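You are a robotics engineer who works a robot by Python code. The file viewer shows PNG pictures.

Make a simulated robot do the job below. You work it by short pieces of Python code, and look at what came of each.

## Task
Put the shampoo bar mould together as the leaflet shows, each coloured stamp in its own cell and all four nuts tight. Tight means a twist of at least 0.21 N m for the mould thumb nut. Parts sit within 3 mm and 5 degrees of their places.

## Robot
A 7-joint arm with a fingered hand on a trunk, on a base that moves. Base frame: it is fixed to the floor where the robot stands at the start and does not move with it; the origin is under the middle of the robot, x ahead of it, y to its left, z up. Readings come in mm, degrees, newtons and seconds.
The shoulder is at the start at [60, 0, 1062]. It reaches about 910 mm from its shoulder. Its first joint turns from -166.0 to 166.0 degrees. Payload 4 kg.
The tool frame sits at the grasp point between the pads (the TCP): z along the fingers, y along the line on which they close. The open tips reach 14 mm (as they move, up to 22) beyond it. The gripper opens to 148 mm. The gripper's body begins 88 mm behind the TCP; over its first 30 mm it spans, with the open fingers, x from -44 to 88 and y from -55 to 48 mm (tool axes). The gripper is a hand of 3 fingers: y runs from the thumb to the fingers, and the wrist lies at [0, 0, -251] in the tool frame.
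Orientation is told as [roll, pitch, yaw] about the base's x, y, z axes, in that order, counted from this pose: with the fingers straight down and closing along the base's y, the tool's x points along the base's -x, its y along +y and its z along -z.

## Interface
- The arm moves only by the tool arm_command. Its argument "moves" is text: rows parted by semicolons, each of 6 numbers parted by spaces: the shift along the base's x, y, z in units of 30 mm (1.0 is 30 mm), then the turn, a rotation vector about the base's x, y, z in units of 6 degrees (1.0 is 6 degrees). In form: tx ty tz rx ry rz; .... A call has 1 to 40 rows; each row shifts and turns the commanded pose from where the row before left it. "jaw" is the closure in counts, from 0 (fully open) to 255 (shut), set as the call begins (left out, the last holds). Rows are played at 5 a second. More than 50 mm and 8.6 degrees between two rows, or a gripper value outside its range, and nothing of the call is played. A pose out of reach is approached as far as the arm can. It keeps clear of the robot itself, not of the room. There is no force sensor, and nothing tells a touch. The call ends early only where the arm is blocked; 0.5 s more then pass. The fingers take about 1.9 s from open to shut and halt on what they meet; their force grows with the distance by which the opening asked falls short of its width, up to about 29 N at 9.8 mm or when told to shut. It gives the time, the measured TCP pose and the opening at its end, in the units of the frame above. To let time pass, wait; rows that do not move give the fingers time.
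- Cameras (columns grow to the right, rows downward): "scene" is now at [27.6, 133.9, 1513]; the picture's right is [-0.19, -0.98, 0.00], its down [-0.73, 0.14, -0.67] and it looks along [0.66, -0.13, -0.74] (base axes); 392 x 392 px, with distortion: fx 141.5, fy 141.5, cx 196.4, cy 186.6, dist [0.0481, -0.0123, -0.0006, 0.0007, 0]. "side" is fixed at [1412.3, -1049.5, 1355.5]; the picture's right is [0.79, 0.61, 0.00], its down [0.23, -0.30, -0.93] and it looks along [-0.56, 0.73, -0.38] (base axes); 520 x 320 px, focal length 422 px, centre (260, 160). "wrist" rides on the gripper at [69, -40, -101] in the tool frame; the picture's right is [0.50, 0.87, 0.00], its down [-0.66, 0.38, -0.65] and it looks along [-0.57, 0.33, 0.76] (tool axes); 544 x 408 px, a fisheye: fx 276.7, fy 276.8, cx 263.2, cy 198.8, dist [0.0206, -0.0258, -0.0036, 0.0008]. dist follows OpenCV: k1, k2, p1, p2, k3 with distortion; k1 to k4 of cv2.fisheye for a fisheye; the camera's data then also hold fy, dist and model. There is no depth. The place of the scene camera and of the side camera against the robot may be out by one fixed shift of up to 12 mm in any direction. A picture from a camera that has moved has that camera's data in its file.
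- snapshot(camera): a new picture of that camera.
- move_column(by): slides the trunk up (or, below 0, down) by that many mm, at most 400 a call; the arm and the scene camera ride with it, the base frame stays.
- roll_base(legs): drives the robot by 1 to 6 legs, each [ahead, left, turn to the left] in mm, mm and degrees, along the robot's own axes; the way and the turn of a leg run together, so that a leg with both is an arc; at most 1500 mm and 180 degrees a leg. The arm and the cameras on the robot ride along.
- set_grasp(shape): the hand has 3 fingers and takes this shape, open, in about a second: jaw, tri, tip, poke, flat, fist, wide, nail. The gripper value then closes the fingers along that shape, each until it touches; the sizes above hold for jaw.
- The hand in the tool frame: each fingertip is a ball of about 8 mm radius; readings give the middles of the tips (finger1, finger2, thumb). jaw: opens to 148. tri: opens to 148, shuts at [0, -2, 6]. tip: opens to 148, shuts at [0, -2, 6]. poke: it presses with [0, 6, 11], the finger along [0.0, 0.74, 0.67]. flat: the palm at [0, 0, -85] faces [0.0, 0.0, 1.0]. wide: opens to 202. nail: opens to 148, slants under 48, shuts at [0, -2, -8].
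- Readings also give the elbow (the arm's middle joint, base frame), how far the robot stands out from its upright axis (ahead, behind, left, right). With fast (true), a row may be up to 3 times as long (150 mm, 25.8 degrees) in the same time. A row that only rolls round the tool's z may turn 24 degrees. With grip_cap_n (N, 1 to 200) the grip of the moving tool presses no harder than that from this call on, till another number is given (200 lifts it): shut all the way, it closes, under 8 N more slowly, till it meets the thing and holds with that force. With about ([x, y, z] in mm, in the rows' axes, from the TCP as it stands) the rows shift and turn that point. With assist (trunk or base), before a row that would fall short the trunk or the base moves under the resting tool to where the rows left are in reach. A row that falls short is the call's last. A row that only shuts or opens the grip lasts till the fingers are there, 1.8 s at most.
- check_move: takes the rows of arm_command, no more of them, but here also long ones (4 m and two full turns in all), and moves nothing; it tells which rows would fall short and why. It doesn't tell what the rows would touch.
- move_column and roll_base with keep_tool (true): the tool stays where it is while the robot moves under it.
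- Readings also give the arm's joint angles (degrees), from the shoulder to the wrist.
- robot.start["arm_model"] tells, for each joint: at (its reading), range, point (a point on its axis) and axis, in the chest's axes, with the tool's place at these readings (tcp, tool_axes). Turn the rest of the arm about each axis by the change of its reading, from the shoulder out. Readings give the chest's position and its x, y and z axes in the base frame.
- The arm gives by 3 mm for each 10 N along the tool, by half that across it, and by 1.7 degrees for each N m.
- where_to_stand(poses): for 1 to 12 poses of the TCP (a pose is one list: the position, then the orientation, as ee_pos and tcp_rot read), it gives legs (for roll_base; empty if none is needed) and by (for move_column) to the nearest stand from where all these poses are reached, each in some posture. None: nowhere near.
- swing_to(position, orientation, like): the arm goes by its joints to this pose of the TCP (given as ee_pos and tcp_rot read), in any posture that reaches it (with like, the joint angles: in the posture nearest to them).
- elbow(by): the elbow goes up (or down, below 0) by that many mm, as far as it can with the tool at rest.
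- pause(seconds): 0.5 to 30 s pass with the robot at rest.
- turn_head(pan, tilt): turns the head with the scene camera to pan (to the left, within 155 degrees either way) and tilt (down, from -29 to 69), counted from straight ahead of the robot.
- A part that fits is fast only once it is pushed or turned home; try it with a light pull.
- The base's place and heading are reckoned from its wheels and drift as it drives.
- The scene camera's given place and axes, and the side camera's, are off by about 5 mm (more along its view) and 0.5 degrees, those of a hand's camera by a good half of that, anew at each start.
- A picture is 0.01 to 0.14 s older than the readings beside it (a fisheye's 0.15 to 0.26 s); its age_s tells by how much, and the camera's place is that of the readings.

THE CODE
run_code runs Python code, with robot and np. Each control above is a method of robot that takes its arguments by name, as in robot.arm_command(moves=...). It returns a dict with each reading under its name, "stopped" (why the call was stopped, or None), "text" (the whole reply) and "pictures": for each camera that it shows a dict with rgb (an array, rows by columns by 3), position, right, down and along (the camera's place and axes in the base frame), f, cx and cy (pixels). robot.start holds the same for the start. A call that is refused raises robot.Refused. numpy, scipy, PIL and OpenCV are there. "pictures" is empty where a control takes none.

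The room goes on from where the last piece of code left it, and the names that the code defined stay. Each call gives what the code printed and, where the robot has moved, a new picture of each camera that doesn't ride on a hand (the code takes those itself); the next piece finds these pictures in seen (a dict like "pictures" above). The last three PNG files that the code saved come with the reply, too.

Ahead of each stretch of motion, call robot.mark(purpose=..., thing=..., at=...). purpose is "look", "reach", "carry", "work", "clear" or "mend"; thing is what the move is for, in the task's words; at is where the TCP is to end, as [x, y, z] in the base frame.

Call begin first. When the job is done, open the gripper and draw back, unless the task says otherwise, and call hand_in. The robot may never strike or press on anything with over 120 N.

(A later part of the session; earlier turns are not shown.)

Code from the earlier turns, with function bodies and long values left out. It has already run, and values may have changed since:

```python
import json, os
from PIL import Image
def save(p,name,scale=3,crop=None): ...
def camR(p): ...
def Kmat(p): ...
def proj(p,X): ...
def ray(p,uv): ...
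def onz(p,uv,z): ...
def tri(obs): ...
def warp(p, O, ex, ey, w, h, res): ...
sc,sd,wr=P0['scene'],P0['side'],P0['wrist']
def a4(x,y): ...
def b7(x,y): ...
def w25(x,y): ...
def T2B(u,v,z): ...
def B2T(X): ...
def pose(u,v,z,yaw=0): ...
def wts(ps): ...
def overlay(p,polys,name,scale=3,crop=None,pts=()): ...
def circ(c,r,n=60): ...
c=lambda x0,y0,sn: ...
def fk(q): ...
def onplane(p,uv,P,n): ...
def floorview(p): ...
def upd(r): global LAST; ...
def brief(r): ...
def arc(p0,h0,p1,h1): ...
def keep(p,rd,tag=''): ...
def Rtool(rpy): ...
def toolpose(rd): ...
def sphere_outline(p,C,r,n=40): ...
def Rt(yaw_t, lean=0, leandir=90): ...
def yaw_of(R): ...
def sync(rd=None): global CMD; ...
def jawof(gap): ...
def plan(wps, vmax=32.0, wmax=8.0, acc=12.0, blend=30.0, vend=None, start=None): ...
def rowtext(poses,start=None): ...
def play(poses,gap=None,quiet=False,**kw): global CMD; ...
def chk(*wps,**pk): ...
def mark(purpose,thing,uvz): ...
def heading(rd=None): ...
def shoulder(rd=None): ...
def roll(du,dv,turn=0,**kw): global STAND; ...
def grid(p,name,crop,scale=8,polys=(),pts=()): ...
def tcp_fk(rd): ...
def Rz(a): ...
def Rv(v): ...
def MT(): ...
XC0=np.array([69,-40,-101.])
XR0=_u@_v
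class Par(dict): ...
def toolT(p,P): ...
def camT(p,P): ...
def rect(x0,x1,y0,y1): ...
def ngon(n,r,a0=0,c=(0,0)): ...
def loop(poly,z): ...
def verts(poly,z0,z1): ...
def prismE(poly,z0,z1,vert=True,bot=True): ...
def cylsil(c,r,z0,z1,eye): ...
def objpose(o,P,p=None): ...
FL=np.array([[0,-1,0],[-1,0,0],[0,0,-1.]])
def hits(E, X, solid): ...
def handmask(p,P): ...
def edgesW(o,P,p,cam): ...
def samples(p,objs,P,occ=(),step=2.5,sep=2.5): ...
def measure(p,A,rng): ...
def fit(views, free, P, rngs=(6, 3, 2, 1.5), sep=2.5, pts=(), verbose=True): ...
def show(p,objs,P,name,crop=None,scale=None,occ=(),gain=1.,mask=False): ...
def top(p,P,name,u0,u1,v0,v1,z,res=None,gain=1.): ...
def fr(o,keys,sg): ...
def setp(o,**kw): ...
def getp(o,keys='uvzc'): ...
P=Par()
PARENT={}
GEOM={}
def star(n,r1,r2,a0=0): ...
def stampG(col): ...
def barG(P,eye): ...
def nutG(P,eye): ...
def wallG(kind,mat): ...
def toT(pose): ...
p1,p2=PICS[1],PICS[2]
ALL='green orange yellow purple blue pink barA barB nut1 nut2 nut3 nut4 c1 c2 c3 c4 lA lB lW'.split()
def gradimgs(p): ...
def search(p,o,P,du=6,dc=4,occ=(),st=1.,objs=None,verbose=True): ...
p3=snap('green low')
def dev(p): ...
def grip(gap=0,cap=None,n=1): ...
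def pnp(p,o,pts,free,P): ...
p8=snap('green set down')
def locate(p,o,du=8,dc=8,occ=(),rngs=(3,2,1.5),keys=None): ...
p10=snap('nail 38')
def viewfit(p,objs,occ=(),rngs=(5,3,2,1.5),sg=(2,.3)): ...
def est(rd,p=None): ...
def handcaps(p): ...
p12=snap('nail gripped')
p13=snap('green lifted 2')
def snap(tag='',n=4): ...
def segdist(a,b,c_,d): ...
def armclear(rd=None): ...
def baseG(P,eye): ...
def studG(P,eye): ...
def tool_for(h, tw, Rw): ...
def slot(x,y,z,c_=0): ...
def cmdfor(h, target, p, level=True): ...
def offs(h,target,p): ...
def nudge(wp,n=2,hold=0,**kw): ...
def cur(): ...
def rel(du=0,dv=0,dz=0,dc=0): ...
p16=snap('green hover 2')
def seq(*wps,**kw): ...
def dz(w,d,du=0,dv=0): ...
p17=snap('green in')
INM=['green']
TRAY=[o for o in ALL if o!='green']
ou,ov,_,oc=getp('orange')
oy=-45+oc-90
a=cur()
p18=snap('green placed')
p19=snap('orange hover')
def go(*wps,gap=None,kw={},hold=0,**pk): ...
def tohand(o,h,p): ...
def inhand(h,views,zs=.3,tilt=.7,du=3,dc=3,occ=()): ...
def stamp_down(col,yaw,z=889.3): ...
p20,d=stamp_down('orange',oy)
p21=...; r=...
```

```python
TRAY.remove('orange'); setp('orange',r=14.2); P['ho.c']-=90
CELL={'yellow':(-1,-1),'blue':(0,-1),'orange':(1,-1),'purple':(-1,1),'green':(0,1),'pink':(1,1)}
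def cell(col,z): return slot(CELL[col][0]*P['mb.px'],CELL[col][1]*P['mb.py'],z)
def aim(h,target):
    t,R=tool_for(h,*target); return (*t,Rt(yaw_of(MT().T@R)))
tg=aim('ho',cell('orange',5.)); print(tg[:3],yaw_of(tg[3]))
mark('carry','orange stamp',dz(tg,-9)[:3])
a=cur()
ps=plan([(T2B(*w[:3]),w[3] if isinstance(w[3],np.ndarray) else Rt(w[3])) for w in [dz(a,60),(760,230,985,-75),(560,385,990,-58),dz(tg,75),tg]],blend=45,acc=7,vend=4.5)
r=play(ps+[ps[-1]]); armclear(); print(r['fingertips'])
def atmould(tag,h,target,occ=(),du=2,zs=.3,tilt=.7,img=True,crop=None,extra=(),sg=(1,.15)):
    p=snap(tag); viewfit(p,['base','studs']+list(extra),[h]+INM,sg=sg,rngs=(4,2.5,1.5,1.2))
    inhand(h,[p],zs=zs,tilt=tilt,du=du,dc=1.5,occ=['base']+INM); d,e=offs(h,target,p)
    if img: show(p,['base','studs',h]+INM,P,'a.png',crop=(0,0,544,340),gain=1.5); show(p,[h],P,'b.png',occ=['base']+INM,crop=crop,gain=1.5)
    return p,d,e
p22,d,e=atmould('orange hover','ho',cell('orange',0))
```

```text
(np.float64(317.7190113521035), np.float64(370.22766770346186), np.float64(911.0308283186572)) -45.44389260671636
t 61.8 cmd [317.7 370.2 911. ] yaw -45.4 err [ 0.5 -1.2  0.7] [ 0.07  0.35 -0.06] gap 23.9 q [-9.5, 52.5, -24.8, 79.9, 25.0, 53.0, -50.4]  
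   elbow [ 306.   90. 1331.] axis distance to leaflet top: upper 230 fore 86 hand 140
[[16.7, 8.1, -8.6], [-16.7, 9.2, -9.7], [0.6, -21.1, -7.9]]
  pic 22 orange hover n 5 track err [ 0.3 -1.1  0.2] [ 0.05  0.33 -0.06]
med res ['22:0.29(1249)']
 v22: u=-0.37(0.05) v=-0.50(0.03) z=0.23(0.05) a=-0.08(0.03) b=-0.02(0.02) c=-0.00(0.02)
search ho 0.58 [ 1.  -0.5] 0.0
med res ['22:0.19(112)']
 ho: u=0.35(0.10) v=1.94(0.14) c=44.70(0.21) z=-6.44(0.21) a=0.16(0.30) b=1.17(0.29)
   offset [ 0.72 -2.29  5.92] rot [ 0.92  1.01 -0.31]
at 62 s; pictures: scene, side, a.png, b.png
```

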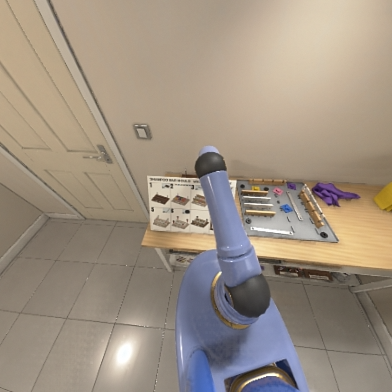

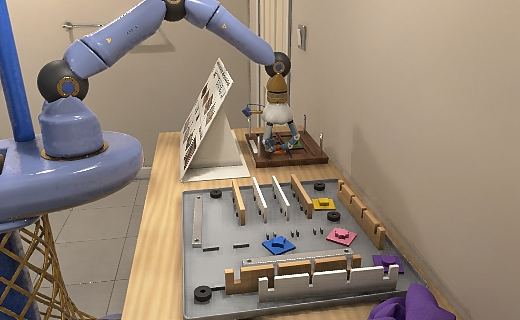

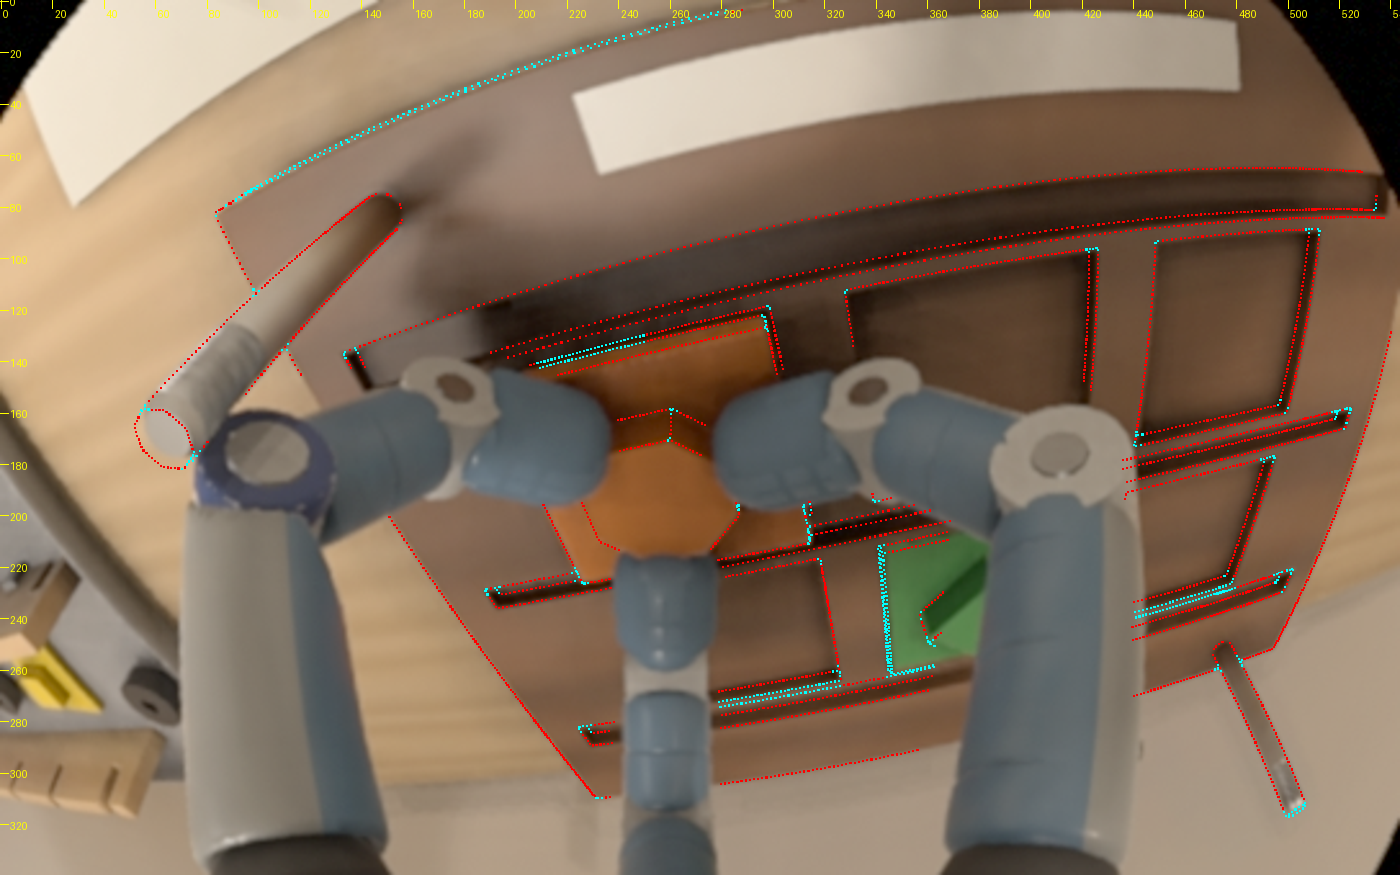

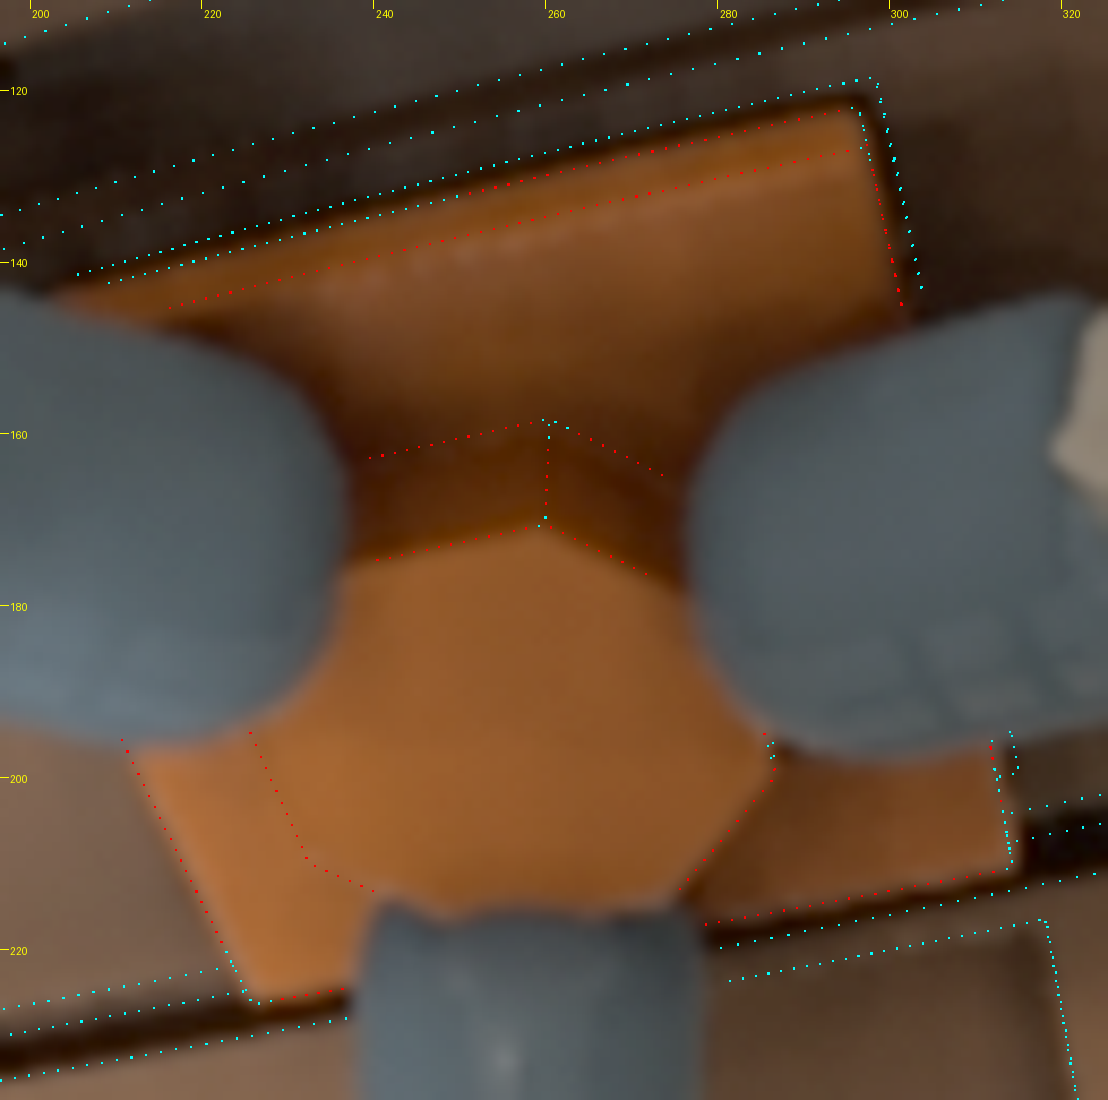

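```python
r=nudge(cmdfor('ho',cell('orange',1.5),p22),2,hold=1)
p23,d,e=atmould('orange hover 2','ho',cell('orange',0),du=0,zs=.15,tilt=.3)
def stamp_in(h,col,p):
    a=cmdfor(h,cell(col,.8),p); r=seq(a,dz(a,-2),dz(a,-4),dz(a,-5.6),dz(a,-5.6)); print(r['fingertips'])
    return atmould(col+' in',h,cell(col,0),du=0,zs=.4)
if np.hypot(*d[:2])<1.6: p24,d,e=stamp_in('ho','orange',p23)
```

```text
t 62.7 cmd [317.  372.5 906.6] yaw -45.1 err [ 0.3 -0.3  0.7] [ 0.07 -0.21  0.13] gap 23.9 q [-10.2, 53.7, -26.0, 78.8, 25.8, 53.3, -51.0]  
  pic 23 orange hover 2 n 5 track err [ 0.7 -0.2  0.6] [ 0.1  -0.24  0.09]
med res ['23:0.33(1363)']
 v23: u=-1.17(0.05) v=-0.36(0.02) z=-1.86(0.05) a=-0.09(0.02) b=0.06(0.02) c=0.04(0.02)
med res ['23:0.10(124)']
 ho: u=0.46(0.07) v=2.05(0.11) c=44.64(0.19) z=-6.33(0.13) a=0.37(0.19) b=1.34(0.21)
   offset [-0.21  1.1  -0.06] rot [1.21 0.5  0.13]
t 63.7 cmd [317.2 371.4 901.9] yaw -45.3 err [-0.8 -0.9  0.4] [ 0.21 -0.21  0.16] gap 23.9 q [-10.3, 53.8, -25.7, 79.5, 25.9, 52.5, -51.0]  
[[16.5, 8.8, -9.3], [-16.9, 8.0, -8.6], [0.0, -19.3, -8.7]]
  pic 24 orange in n 5 track err [-0.5 -0.6  0.9] [ 0.16 -0.21  0.2 ]
med res ['24:0.31(1356)']
 v24: u=-0.12(0.05) v=-0.25(0.03) z=-0.40(0.05) a=-0.03(0.02) b=0.03(0.02) c=0.03(0.02)
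med res ['24:0.08(54)']
 ho: u=0.26(0.17) v=2.11(0.30) c=44.59(0.46) z=-6.42(0.34) a=0.46(0.36) b=1.24(0.28)
   offset [-0.21 -0.15 -3.15] rot [1.32 0.37 0.05]
at 64 s; pictures: scene, side, a.png, b.png
```

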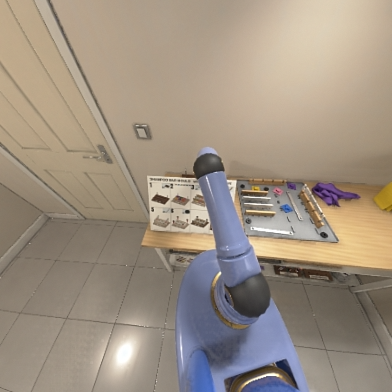

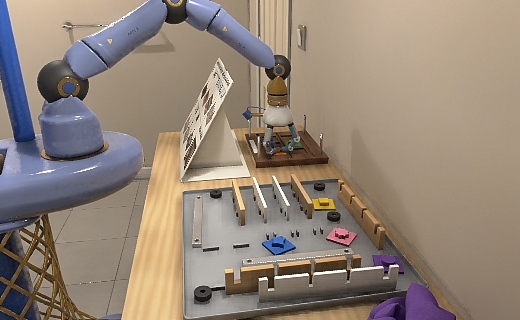

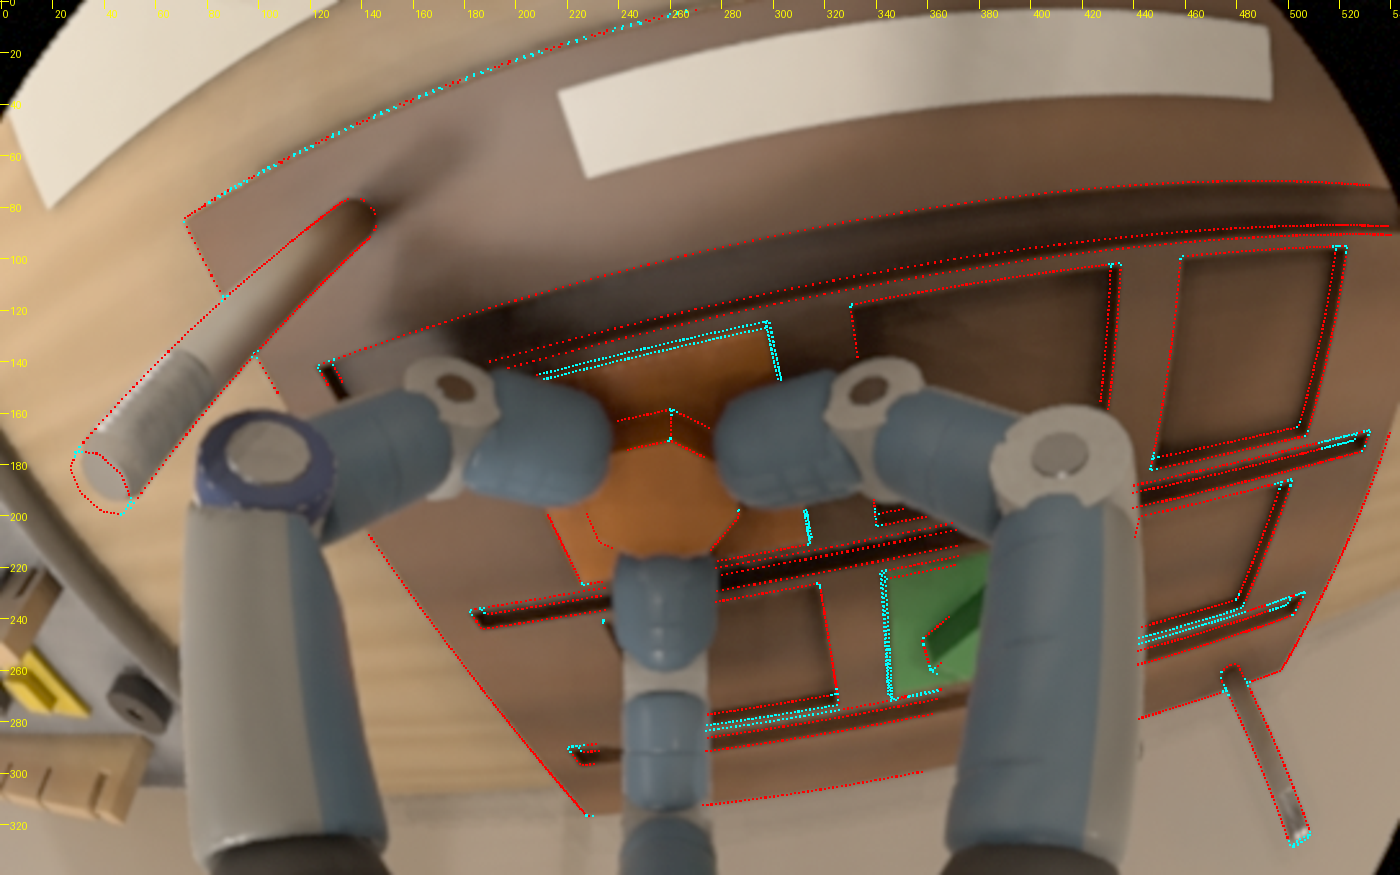

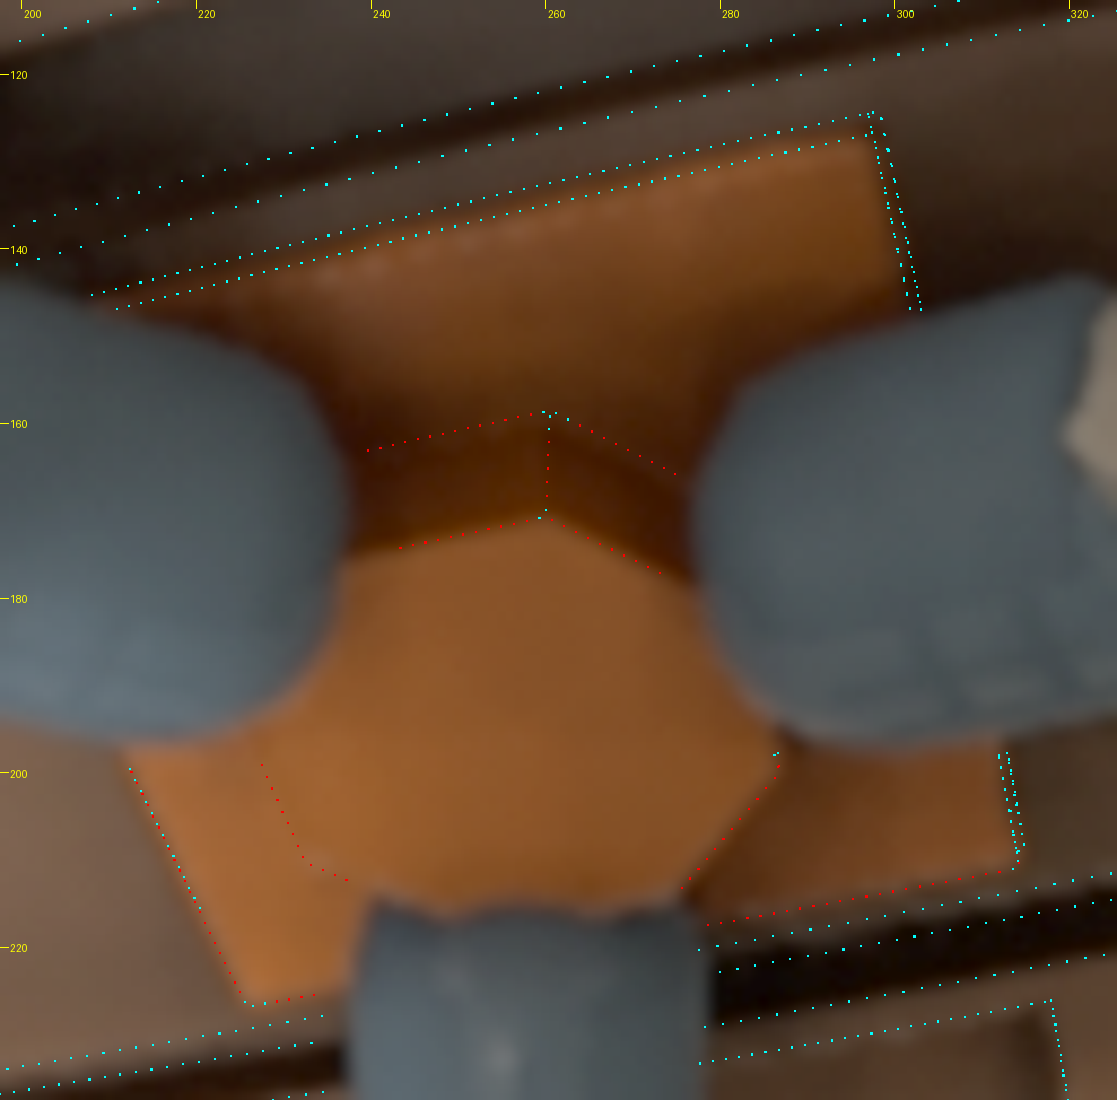

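```python
ims=[]
for q in (p2,p3,p12,p13):
    top(q,P,'t.png',755,825,245,315,897.7,res=.2,gain=1.3); ims.append(np.array(Image.open('t.png')))
ims2=[]
for q in (p10,p13,p19,p21):
    top(q,P,'t.png',750,820,375,445,897.7,res=.2,gain=1.0); ims2.append(np.array(Image.open('t.png')))
Image.fromarray(np.vstack([np.hstack(ims),np.hstack(ims2)])).save('a.png'); os.remove('t.png')
save(sd,'b.png',12,(255,190,365,260))
```

```text
at 64 s; pictures: a.png, b.png
```

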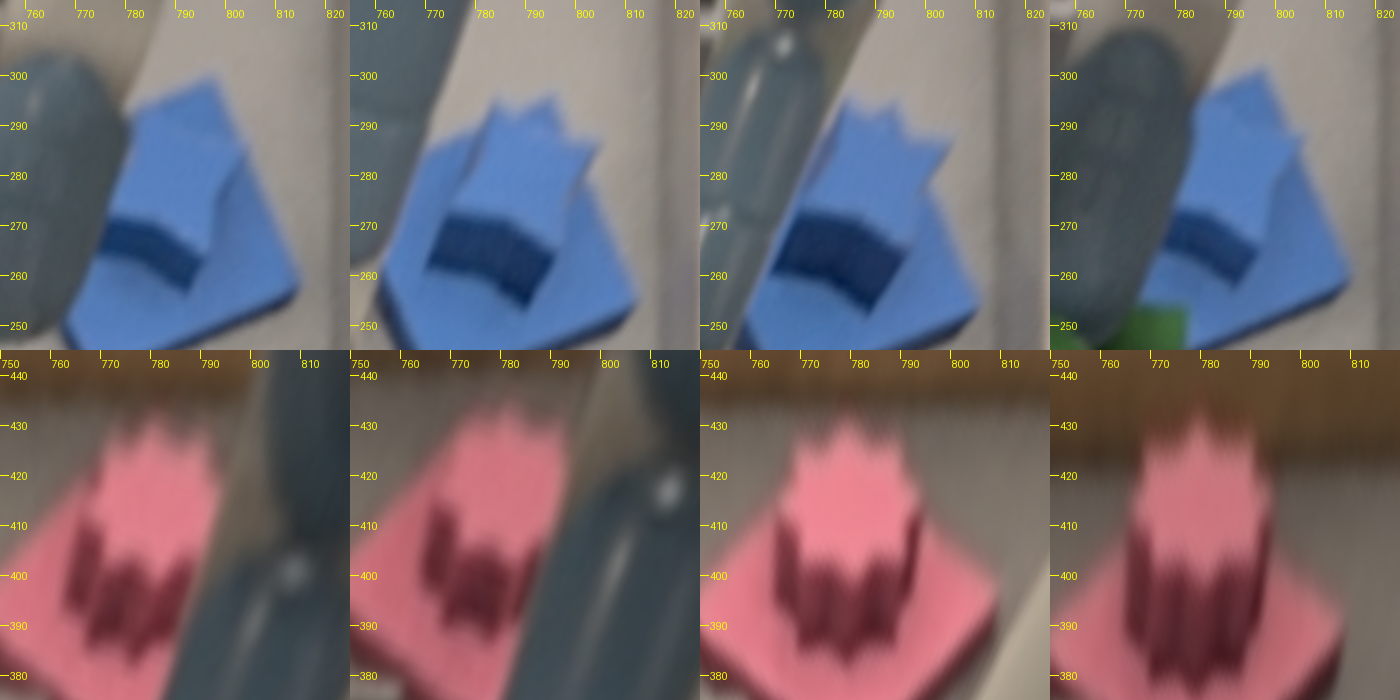

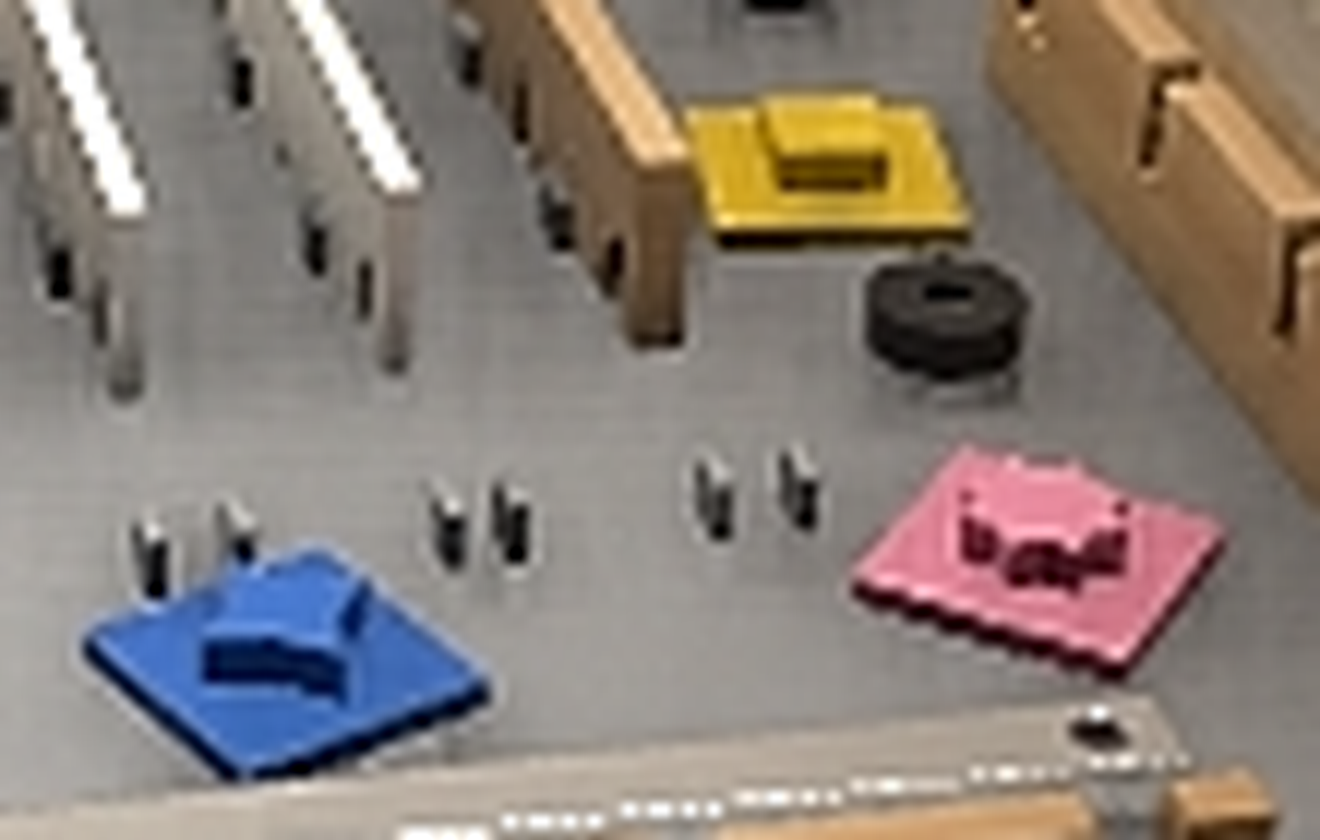

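```python
setp('blue',r=16.5,ri=9.5,ea=0,em=1); setp('pink',u=779.5,v=413,c=45,r=15.5,ri=11.8,ea=0,em=1)
ims=[]
for q in (p19,p13,p8):
    top(q,P,'t.png',735,865,170,450,895,res=.27,gain=1.2); ims.append(np.array(Image.open('t.png')))
Image.fromarray(np.hstack(ims)).save('a.png'); os.remove('t.png')
show(p19,TRAY,P,'b.png',crop=(330,100,544,300))
```

```text
at 64 s; pictures: a.png, b.png
```

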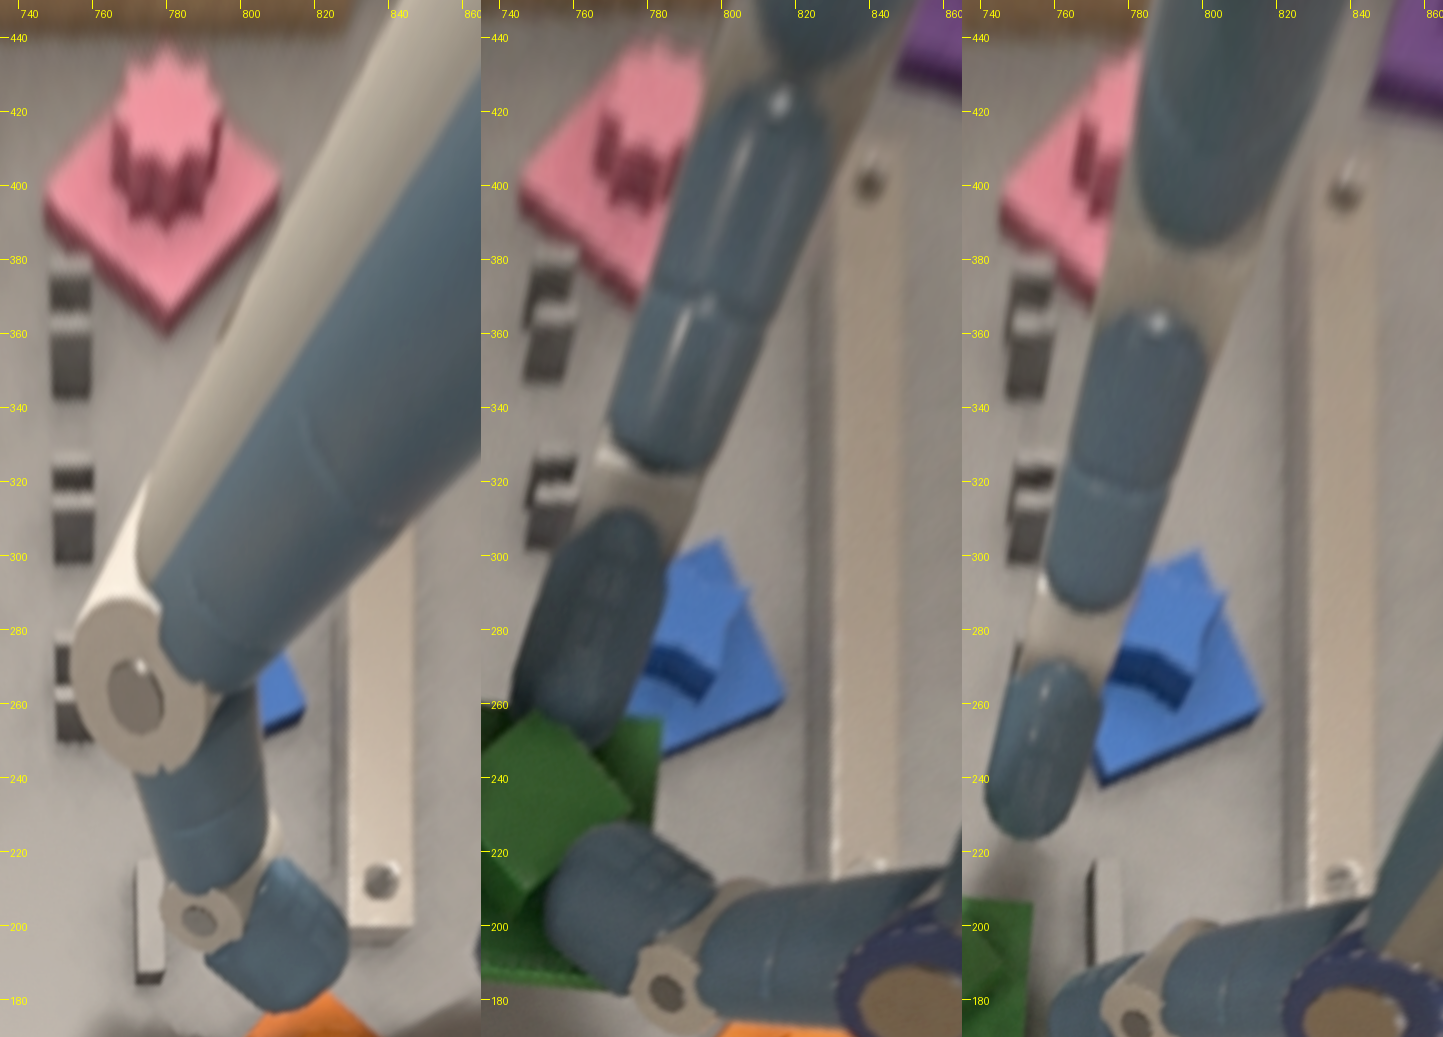

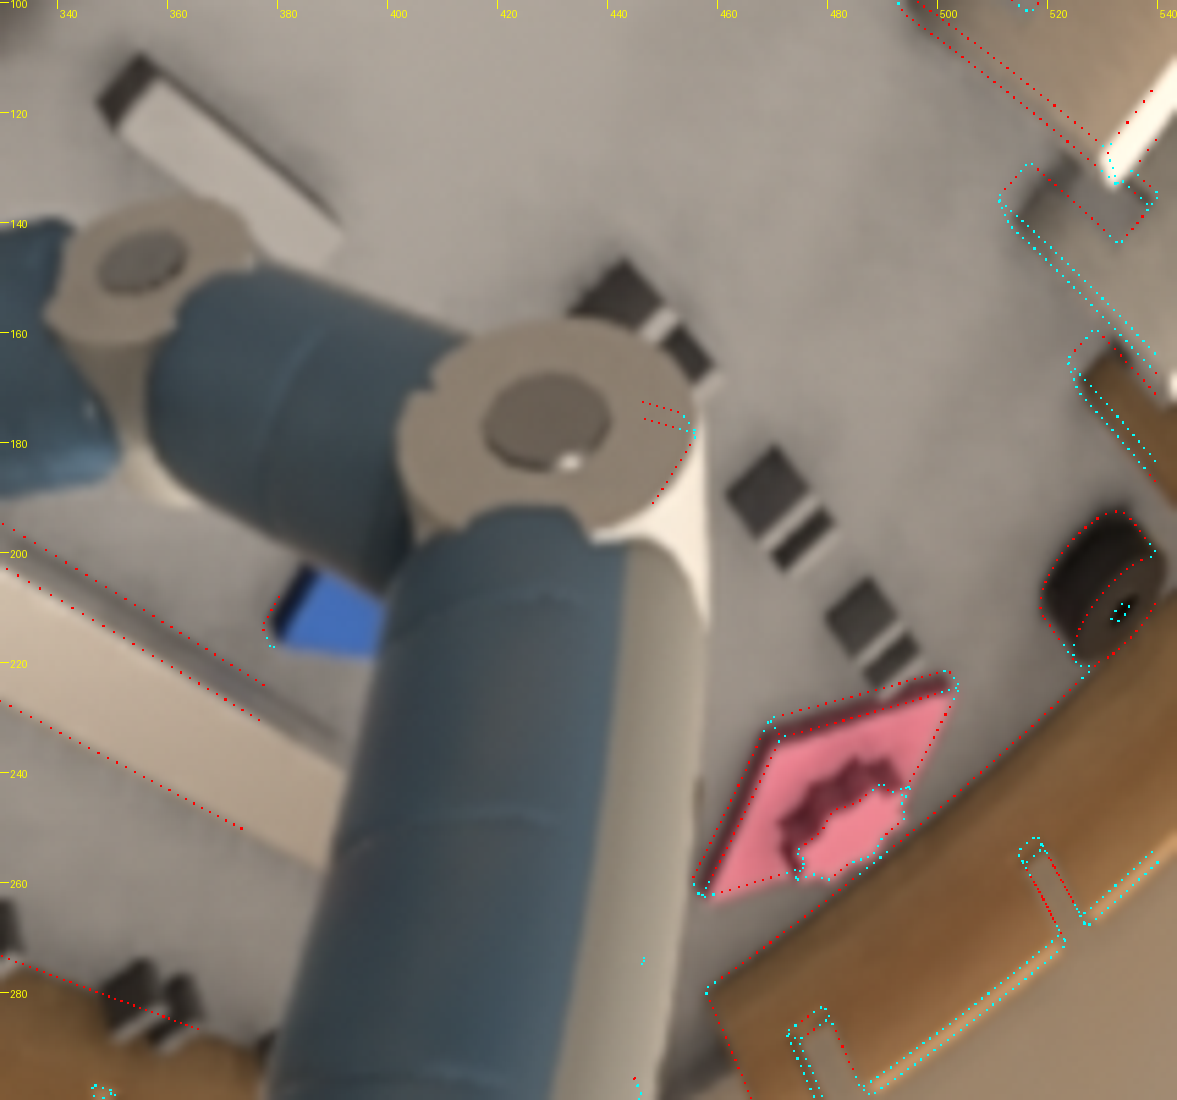

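```python
def handcam(p):
    q=dict(p); C=XR0@Rv([P['X.a'],P['X.b'],P['X.c']]); q.update(position=XC0+np.array([P['X.x'],P['X.y'],P['X.z']]),right=C[:,0],down=C[:,1],along=C[:,2]); return q
hc=handcam(p2); e1=np.array([np.cos(np.radians(30)),.5,0]); n1=np.array([.5,-np.cos(np.radians(30)),0])
def pin(uvt,uvf,w):
    a=onplane(hc,uvt,[w,0,0],np.array([1.,0,0]))[0]; b=onplane(hc,uvf,n1*w,n1)[0]
    return np.array([-a[1],a[2]]).round(1),np.array([b@e1,b[2]]).round(1)
g5=c(130,60,5)
for nm,K,D in (('jaw148',(w25(199,438),w25(1104,440)),(w25(233,290),w25(1067,290))),('jaw41',(w25(282,442),w25(1002,447)),(w25(461,383),w25(864,353))),
  ('nail38',((91.5,174.3),(430.5,176)),(g5(153,415),g5(1138,435))),('nail24',(w25(264,440),w25(1035,442)),(w25(446,378),w25(850,379)))):
    for w_ in (8,10): print(nm,w_,'knuckle',pin(*K,w_),'distal',pin(*D,w_-1))
```

```text
jaw148 8 knuckle (array([ 65.5, -46.2]), array([ 65.8, -47.4])) distal (array([ 78.1, -14.1]), array([ 77.6, -15.2]))
jaw148 10 knuckle (array([ 64.6, -48. ]), array([ 65. , -49.2])) distal (array([ 76.8, -16.9]), array([ 76.4, -18.1]))
jaw41 8 knuckle (array([ 56.1, -41.1]), array([ 54.4, -41.5])) distal (array([ 37.8, -12.6]), array([43.9, -8.5]))
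jaw41 10 knuckle (array([ 55.5, -43.1]), array([ 54. , -43.6])) distal (array([ 37.8, -15.5]), array([ 43.8, -11.6]))
nail38 8 knuckle (array([ 62.2, -43.9]), array([ 62.9, -45.8])) distal (array([ 48.1, -12.8]), array([ 47. , -15.6]))
nail38 10 knuckle (array([ 61.4, -45.8]), array([ 62.2, -47.7])) distal (array([ 47.8, -15.6]), array([ 46.8, -18.5]))
nail24 8 knuckle (array([ 58.2, -42. ]), array([ 58.3, -43. ])) distal (array([ 40.3, -13. ]), array([ 40.1, -13.6]))
nail24 10 knuckle (array([ 57.6, -44. ]), array([ 57.8, -45. ])) distal (array([ 40.3, -15.9]), array([ 40.1, -16.5]))
at 64 s; pictures: none, as the robot has not moved
```

```python
def fingerjoints(r,shape,thumb):
    if shape=='nail' and r<34: K=(58+(r-20)*.6,-43-(r-20)*.25); D=(r+20.3,-14.3); zt=-8.2
    else:
        s_=np.clip((r-29)/53,-.45,1); K=(55.5+10*s_ if s_>0 else 55.5+(r-29)*.45,-42-5*max(s_,0)); zt=6
        D=(r+9-13.5*max(s_,0),-13.5-2*max(s_,0)) if thumb else (r+15.5-20*max(s_,0),-9.5-6*max(s_,0))
    return K,D,zt
def capsfor(rs,shape,zs=None):
    out=[]
    for i,(r,e) in enumerate(zip(rs,([.866,.5,0],[-.866,.5,0],[0,-1,0]))):
        e=np.array(e); K,D,zt=fingerjoints(r,shape,i==2); pt=lambda a:e*a[0]+[0,0,a[1]]
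        if zs is not None: zt=zs[i]
        tip=pt((r,zt)); dd=pt(D)-tip; dd/=np.linalg.norm(dd)
        out+=[(pt((36,-90)),pt(K),9.5),(pt(K),pt(D),8.5),(pt(D)-dd*6,tip+dd*1.5,9.5)]
    return out
def handcaps(p):
    f=np.array(p['rd']['fingertips']); return [(a,b,r+1) for a,b,r in capsfor(np.hypot(f[:,0],f[:,1]),p['rd']['shape'],f[:,2])]
def handballs(gap,shape):
    B_=[(a+t*(b-a),r,'f%d.%d'%(i//3,i%3)) for i,(a,b,r) in enumerate(capsfor([gap/2+8]*3,shape)) for t in np.linspace(0,1,9)]
    for z,r in((-95,47),(-110,43),(-130,34),(-160,30),(-200,37),(-225,37),(-251,40)): B_+=[(np.array([(r-12)*np.cos(a),(r-12)*np.sin(a),z]),12,'body%d'%z) for a in np.linspace(0,6.28,18)]
    B_+=[(np.array([.866*r,-.5*r,z]),rr,'cam') for r,z,rr in((90,-113,17),(82,-104,12),(60,-112,6),(88,-132,4))]
    return np.array([b[0] for b in B_]),np.array([b[1] for b in B_]),[b[2] for b in B_]
FIX=[('pin',rect(749.5,760,v-1.5,v+1.5),883,895) for v in(262.5,276.5,315.5,326,364,378)]+[('pin',rect(881,892,v-1.5,v+1.5),883,895) for v in(262.5,276.5,315.5,326,364,378)]
FIX+=[('post',rect(u,u+7,v,v+31),883,893) for u in(772,891) for v in(128,187)]+[('WALL',rect(-500,1700,540,600),0,2000),('leaftop',rect(28,445,222,231),1135,1148)]
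FIX+=[('leaf',rect(28,445,226-k*12.5,231-k*12.5),1125-k*22,1148-k*22) for k in range(1,10)]+[('rim',rect(520,975,v,v+2),880,894) for v in(90,504)]+[('rim',rect(u,u+2,90,506),880,894) for u in(522,972)]
def polydist(X,poly,z0,z1):
    a=poly; e=np.roll(poly,-1,0)-poly; d=X[:,None,:2]-a[None]; t=np.clip((d*e).sum(2)/(e*e).sum(1),0,1)
    dh=np.linalg.norm(d-t[...,None]*e,axis=2).min(1); ins=((e[:,0]*d[...,1]-e[:,1]*d[...,0])>=0).all(1); dh[ins]=0
    return np.hypot(dh,np.maximum(np.maximum(z0-X[:,2],X[:,2]-z1),0))
def clear(w,gap,shape,objs,n=4,quiet=False):
    R=MT()@(w[3] if isinstance(w[3],np.ndarray) else Rt(w[3])); C,r_,nm=handballs(gap,shape); X=C@R.T+np.array(w[:3]); res=[]
    for o in objs:
        t,Ro=objpose(o,P); Y=(X-t)@Ro
        d=np.min([polydist(Y,*s_)-r_ for s_ in GEOM[o](P,np.array([0,0,500.]))[1]],0); res.append((round(float(d.min()),1),o,nm[d.argmin()]))
    for o,poly,z0,z1 in FIX: d=polydist(X,poly,z0,z1)-r_; res.append((round(float(d.min()),1),o,nm[d.argmin()]))
    res.sort()
    if not quiet: print('   clear',res[:n])
    return res
bu,bv,_,bc=getp('blue'); print(bu,bv,bc)
for y in (-81.7,-111.7,-96.7,-66.7): print(y); clear((bu,bv,890.3,y),36,'nail',[o for o in TRAY if o!='blue'])
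def release_and_go(col,nxt,yaw,via,z=925,gap=36):
    PARENT[col]='base'; setp(col,u=CELL[col][0]*P['mb.px'],v=CELL[col][1]*P['mb.py'],z=-4.3,c=0); INM.append(col)
    a=cur(); mark('clear',col+' stamp',dz(a,70)[:3]); grip(gap)
    u,v=getp(nxt,'uv'); mark('reach',nxt+' stamp',(u,v,889.3))
    go(dz(a,75),*via,(u,v,z+45,yaw),(u,v,z,yaw),blend=45,acc=8,vend=6,hold=1)
by=bc+135-240
release_and_go('orange','blue',by,[(560,385,985,-62)])
p25=snap('blue hover'); viewfit(p25,['barB','lB','c1','c2','c3','c4','lW'],TRAY); locate(p25,'blue',4,4)
show(p25,TRAY,P,'a.png',crop=(0,0,544,340)); show(p25,['blue'],P,'b.png',gain=1.4)
```

```text
790.0677445932182 279.6997458453172 23.27438074912479
-81.7
<string>:28: RuntimeWarning: divide by zero encountered in scalar divide
   clear [(3.4, 'barB', 'f1.2'), (3.8, 'pin', 'f0.2'), (11.3, 'pin', 'f0.1'), (17.0, 'pin', 'f0.2')]
-111.7
   clear [(-0.1, 'barB', 'f1.2'), (0.1, 'pin', 'f0.2'), (4.4, 'pin', 'f0.1'), (11.9, 'pin', 'f2.2')]
-96.7
   clear [(0.7, 'barB', 'f1.2'), (3.2, 'pin', 'f0.1'), (10.7, 'pin', 'f0.2'), (11.1, 'pin', 'f0.1')]
-66.7
   clear [(-2.6, 'pin', 'f0.2'), (8.6, 'barB', 'f1.1'), (10.0, 'pin', 'f0.2'), (21.1, 'pin', 'f0.2')]
t 64.9 cmd [317.2 371.4 901.9] yaw -45.3 err [-1.3 -1.1  0. ] [ 0.21 -0.07  0.16] gap 35.1 q [-10.3, 53.9, -25.7, 79.4, 25.9, 52.5, -51.0]  
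   tips [[21.9, 11.6, -8.9], [-22.7, 12.7, -9.0], [0.1, -25.9, -7.5]]
t 70.1 cmd [790.1 279.7 925. ] yaw -81.7 err [-1.  -0.5  0.1] [ 0.11 -0.08  0.03] gap 35.8 q [37.2, 58.9, -34.4, 68.2, 33.1, 62.3, -65.7]  
  pic 25 blue hover n 5 track err [-0.8 -0.3 -0. ] [ 0.05 -0.1  -0.06]
med res ['25:0.33(768)']
 v25: u=-0.96(0.07) v=-1.58(0.07) z=1.39(0.06) a=0.44(0.04) b=0.16(0.04) c=0.56(0.02)
search blue 0.54 [ 0. -2.] 0.0
med res ['25:0.33(168)']
 blue: u=790.37(0.05) v=277.32(0.06) c=23.42(0.17)
at 70 s; pictures: scene, side, a.png, b.png
```

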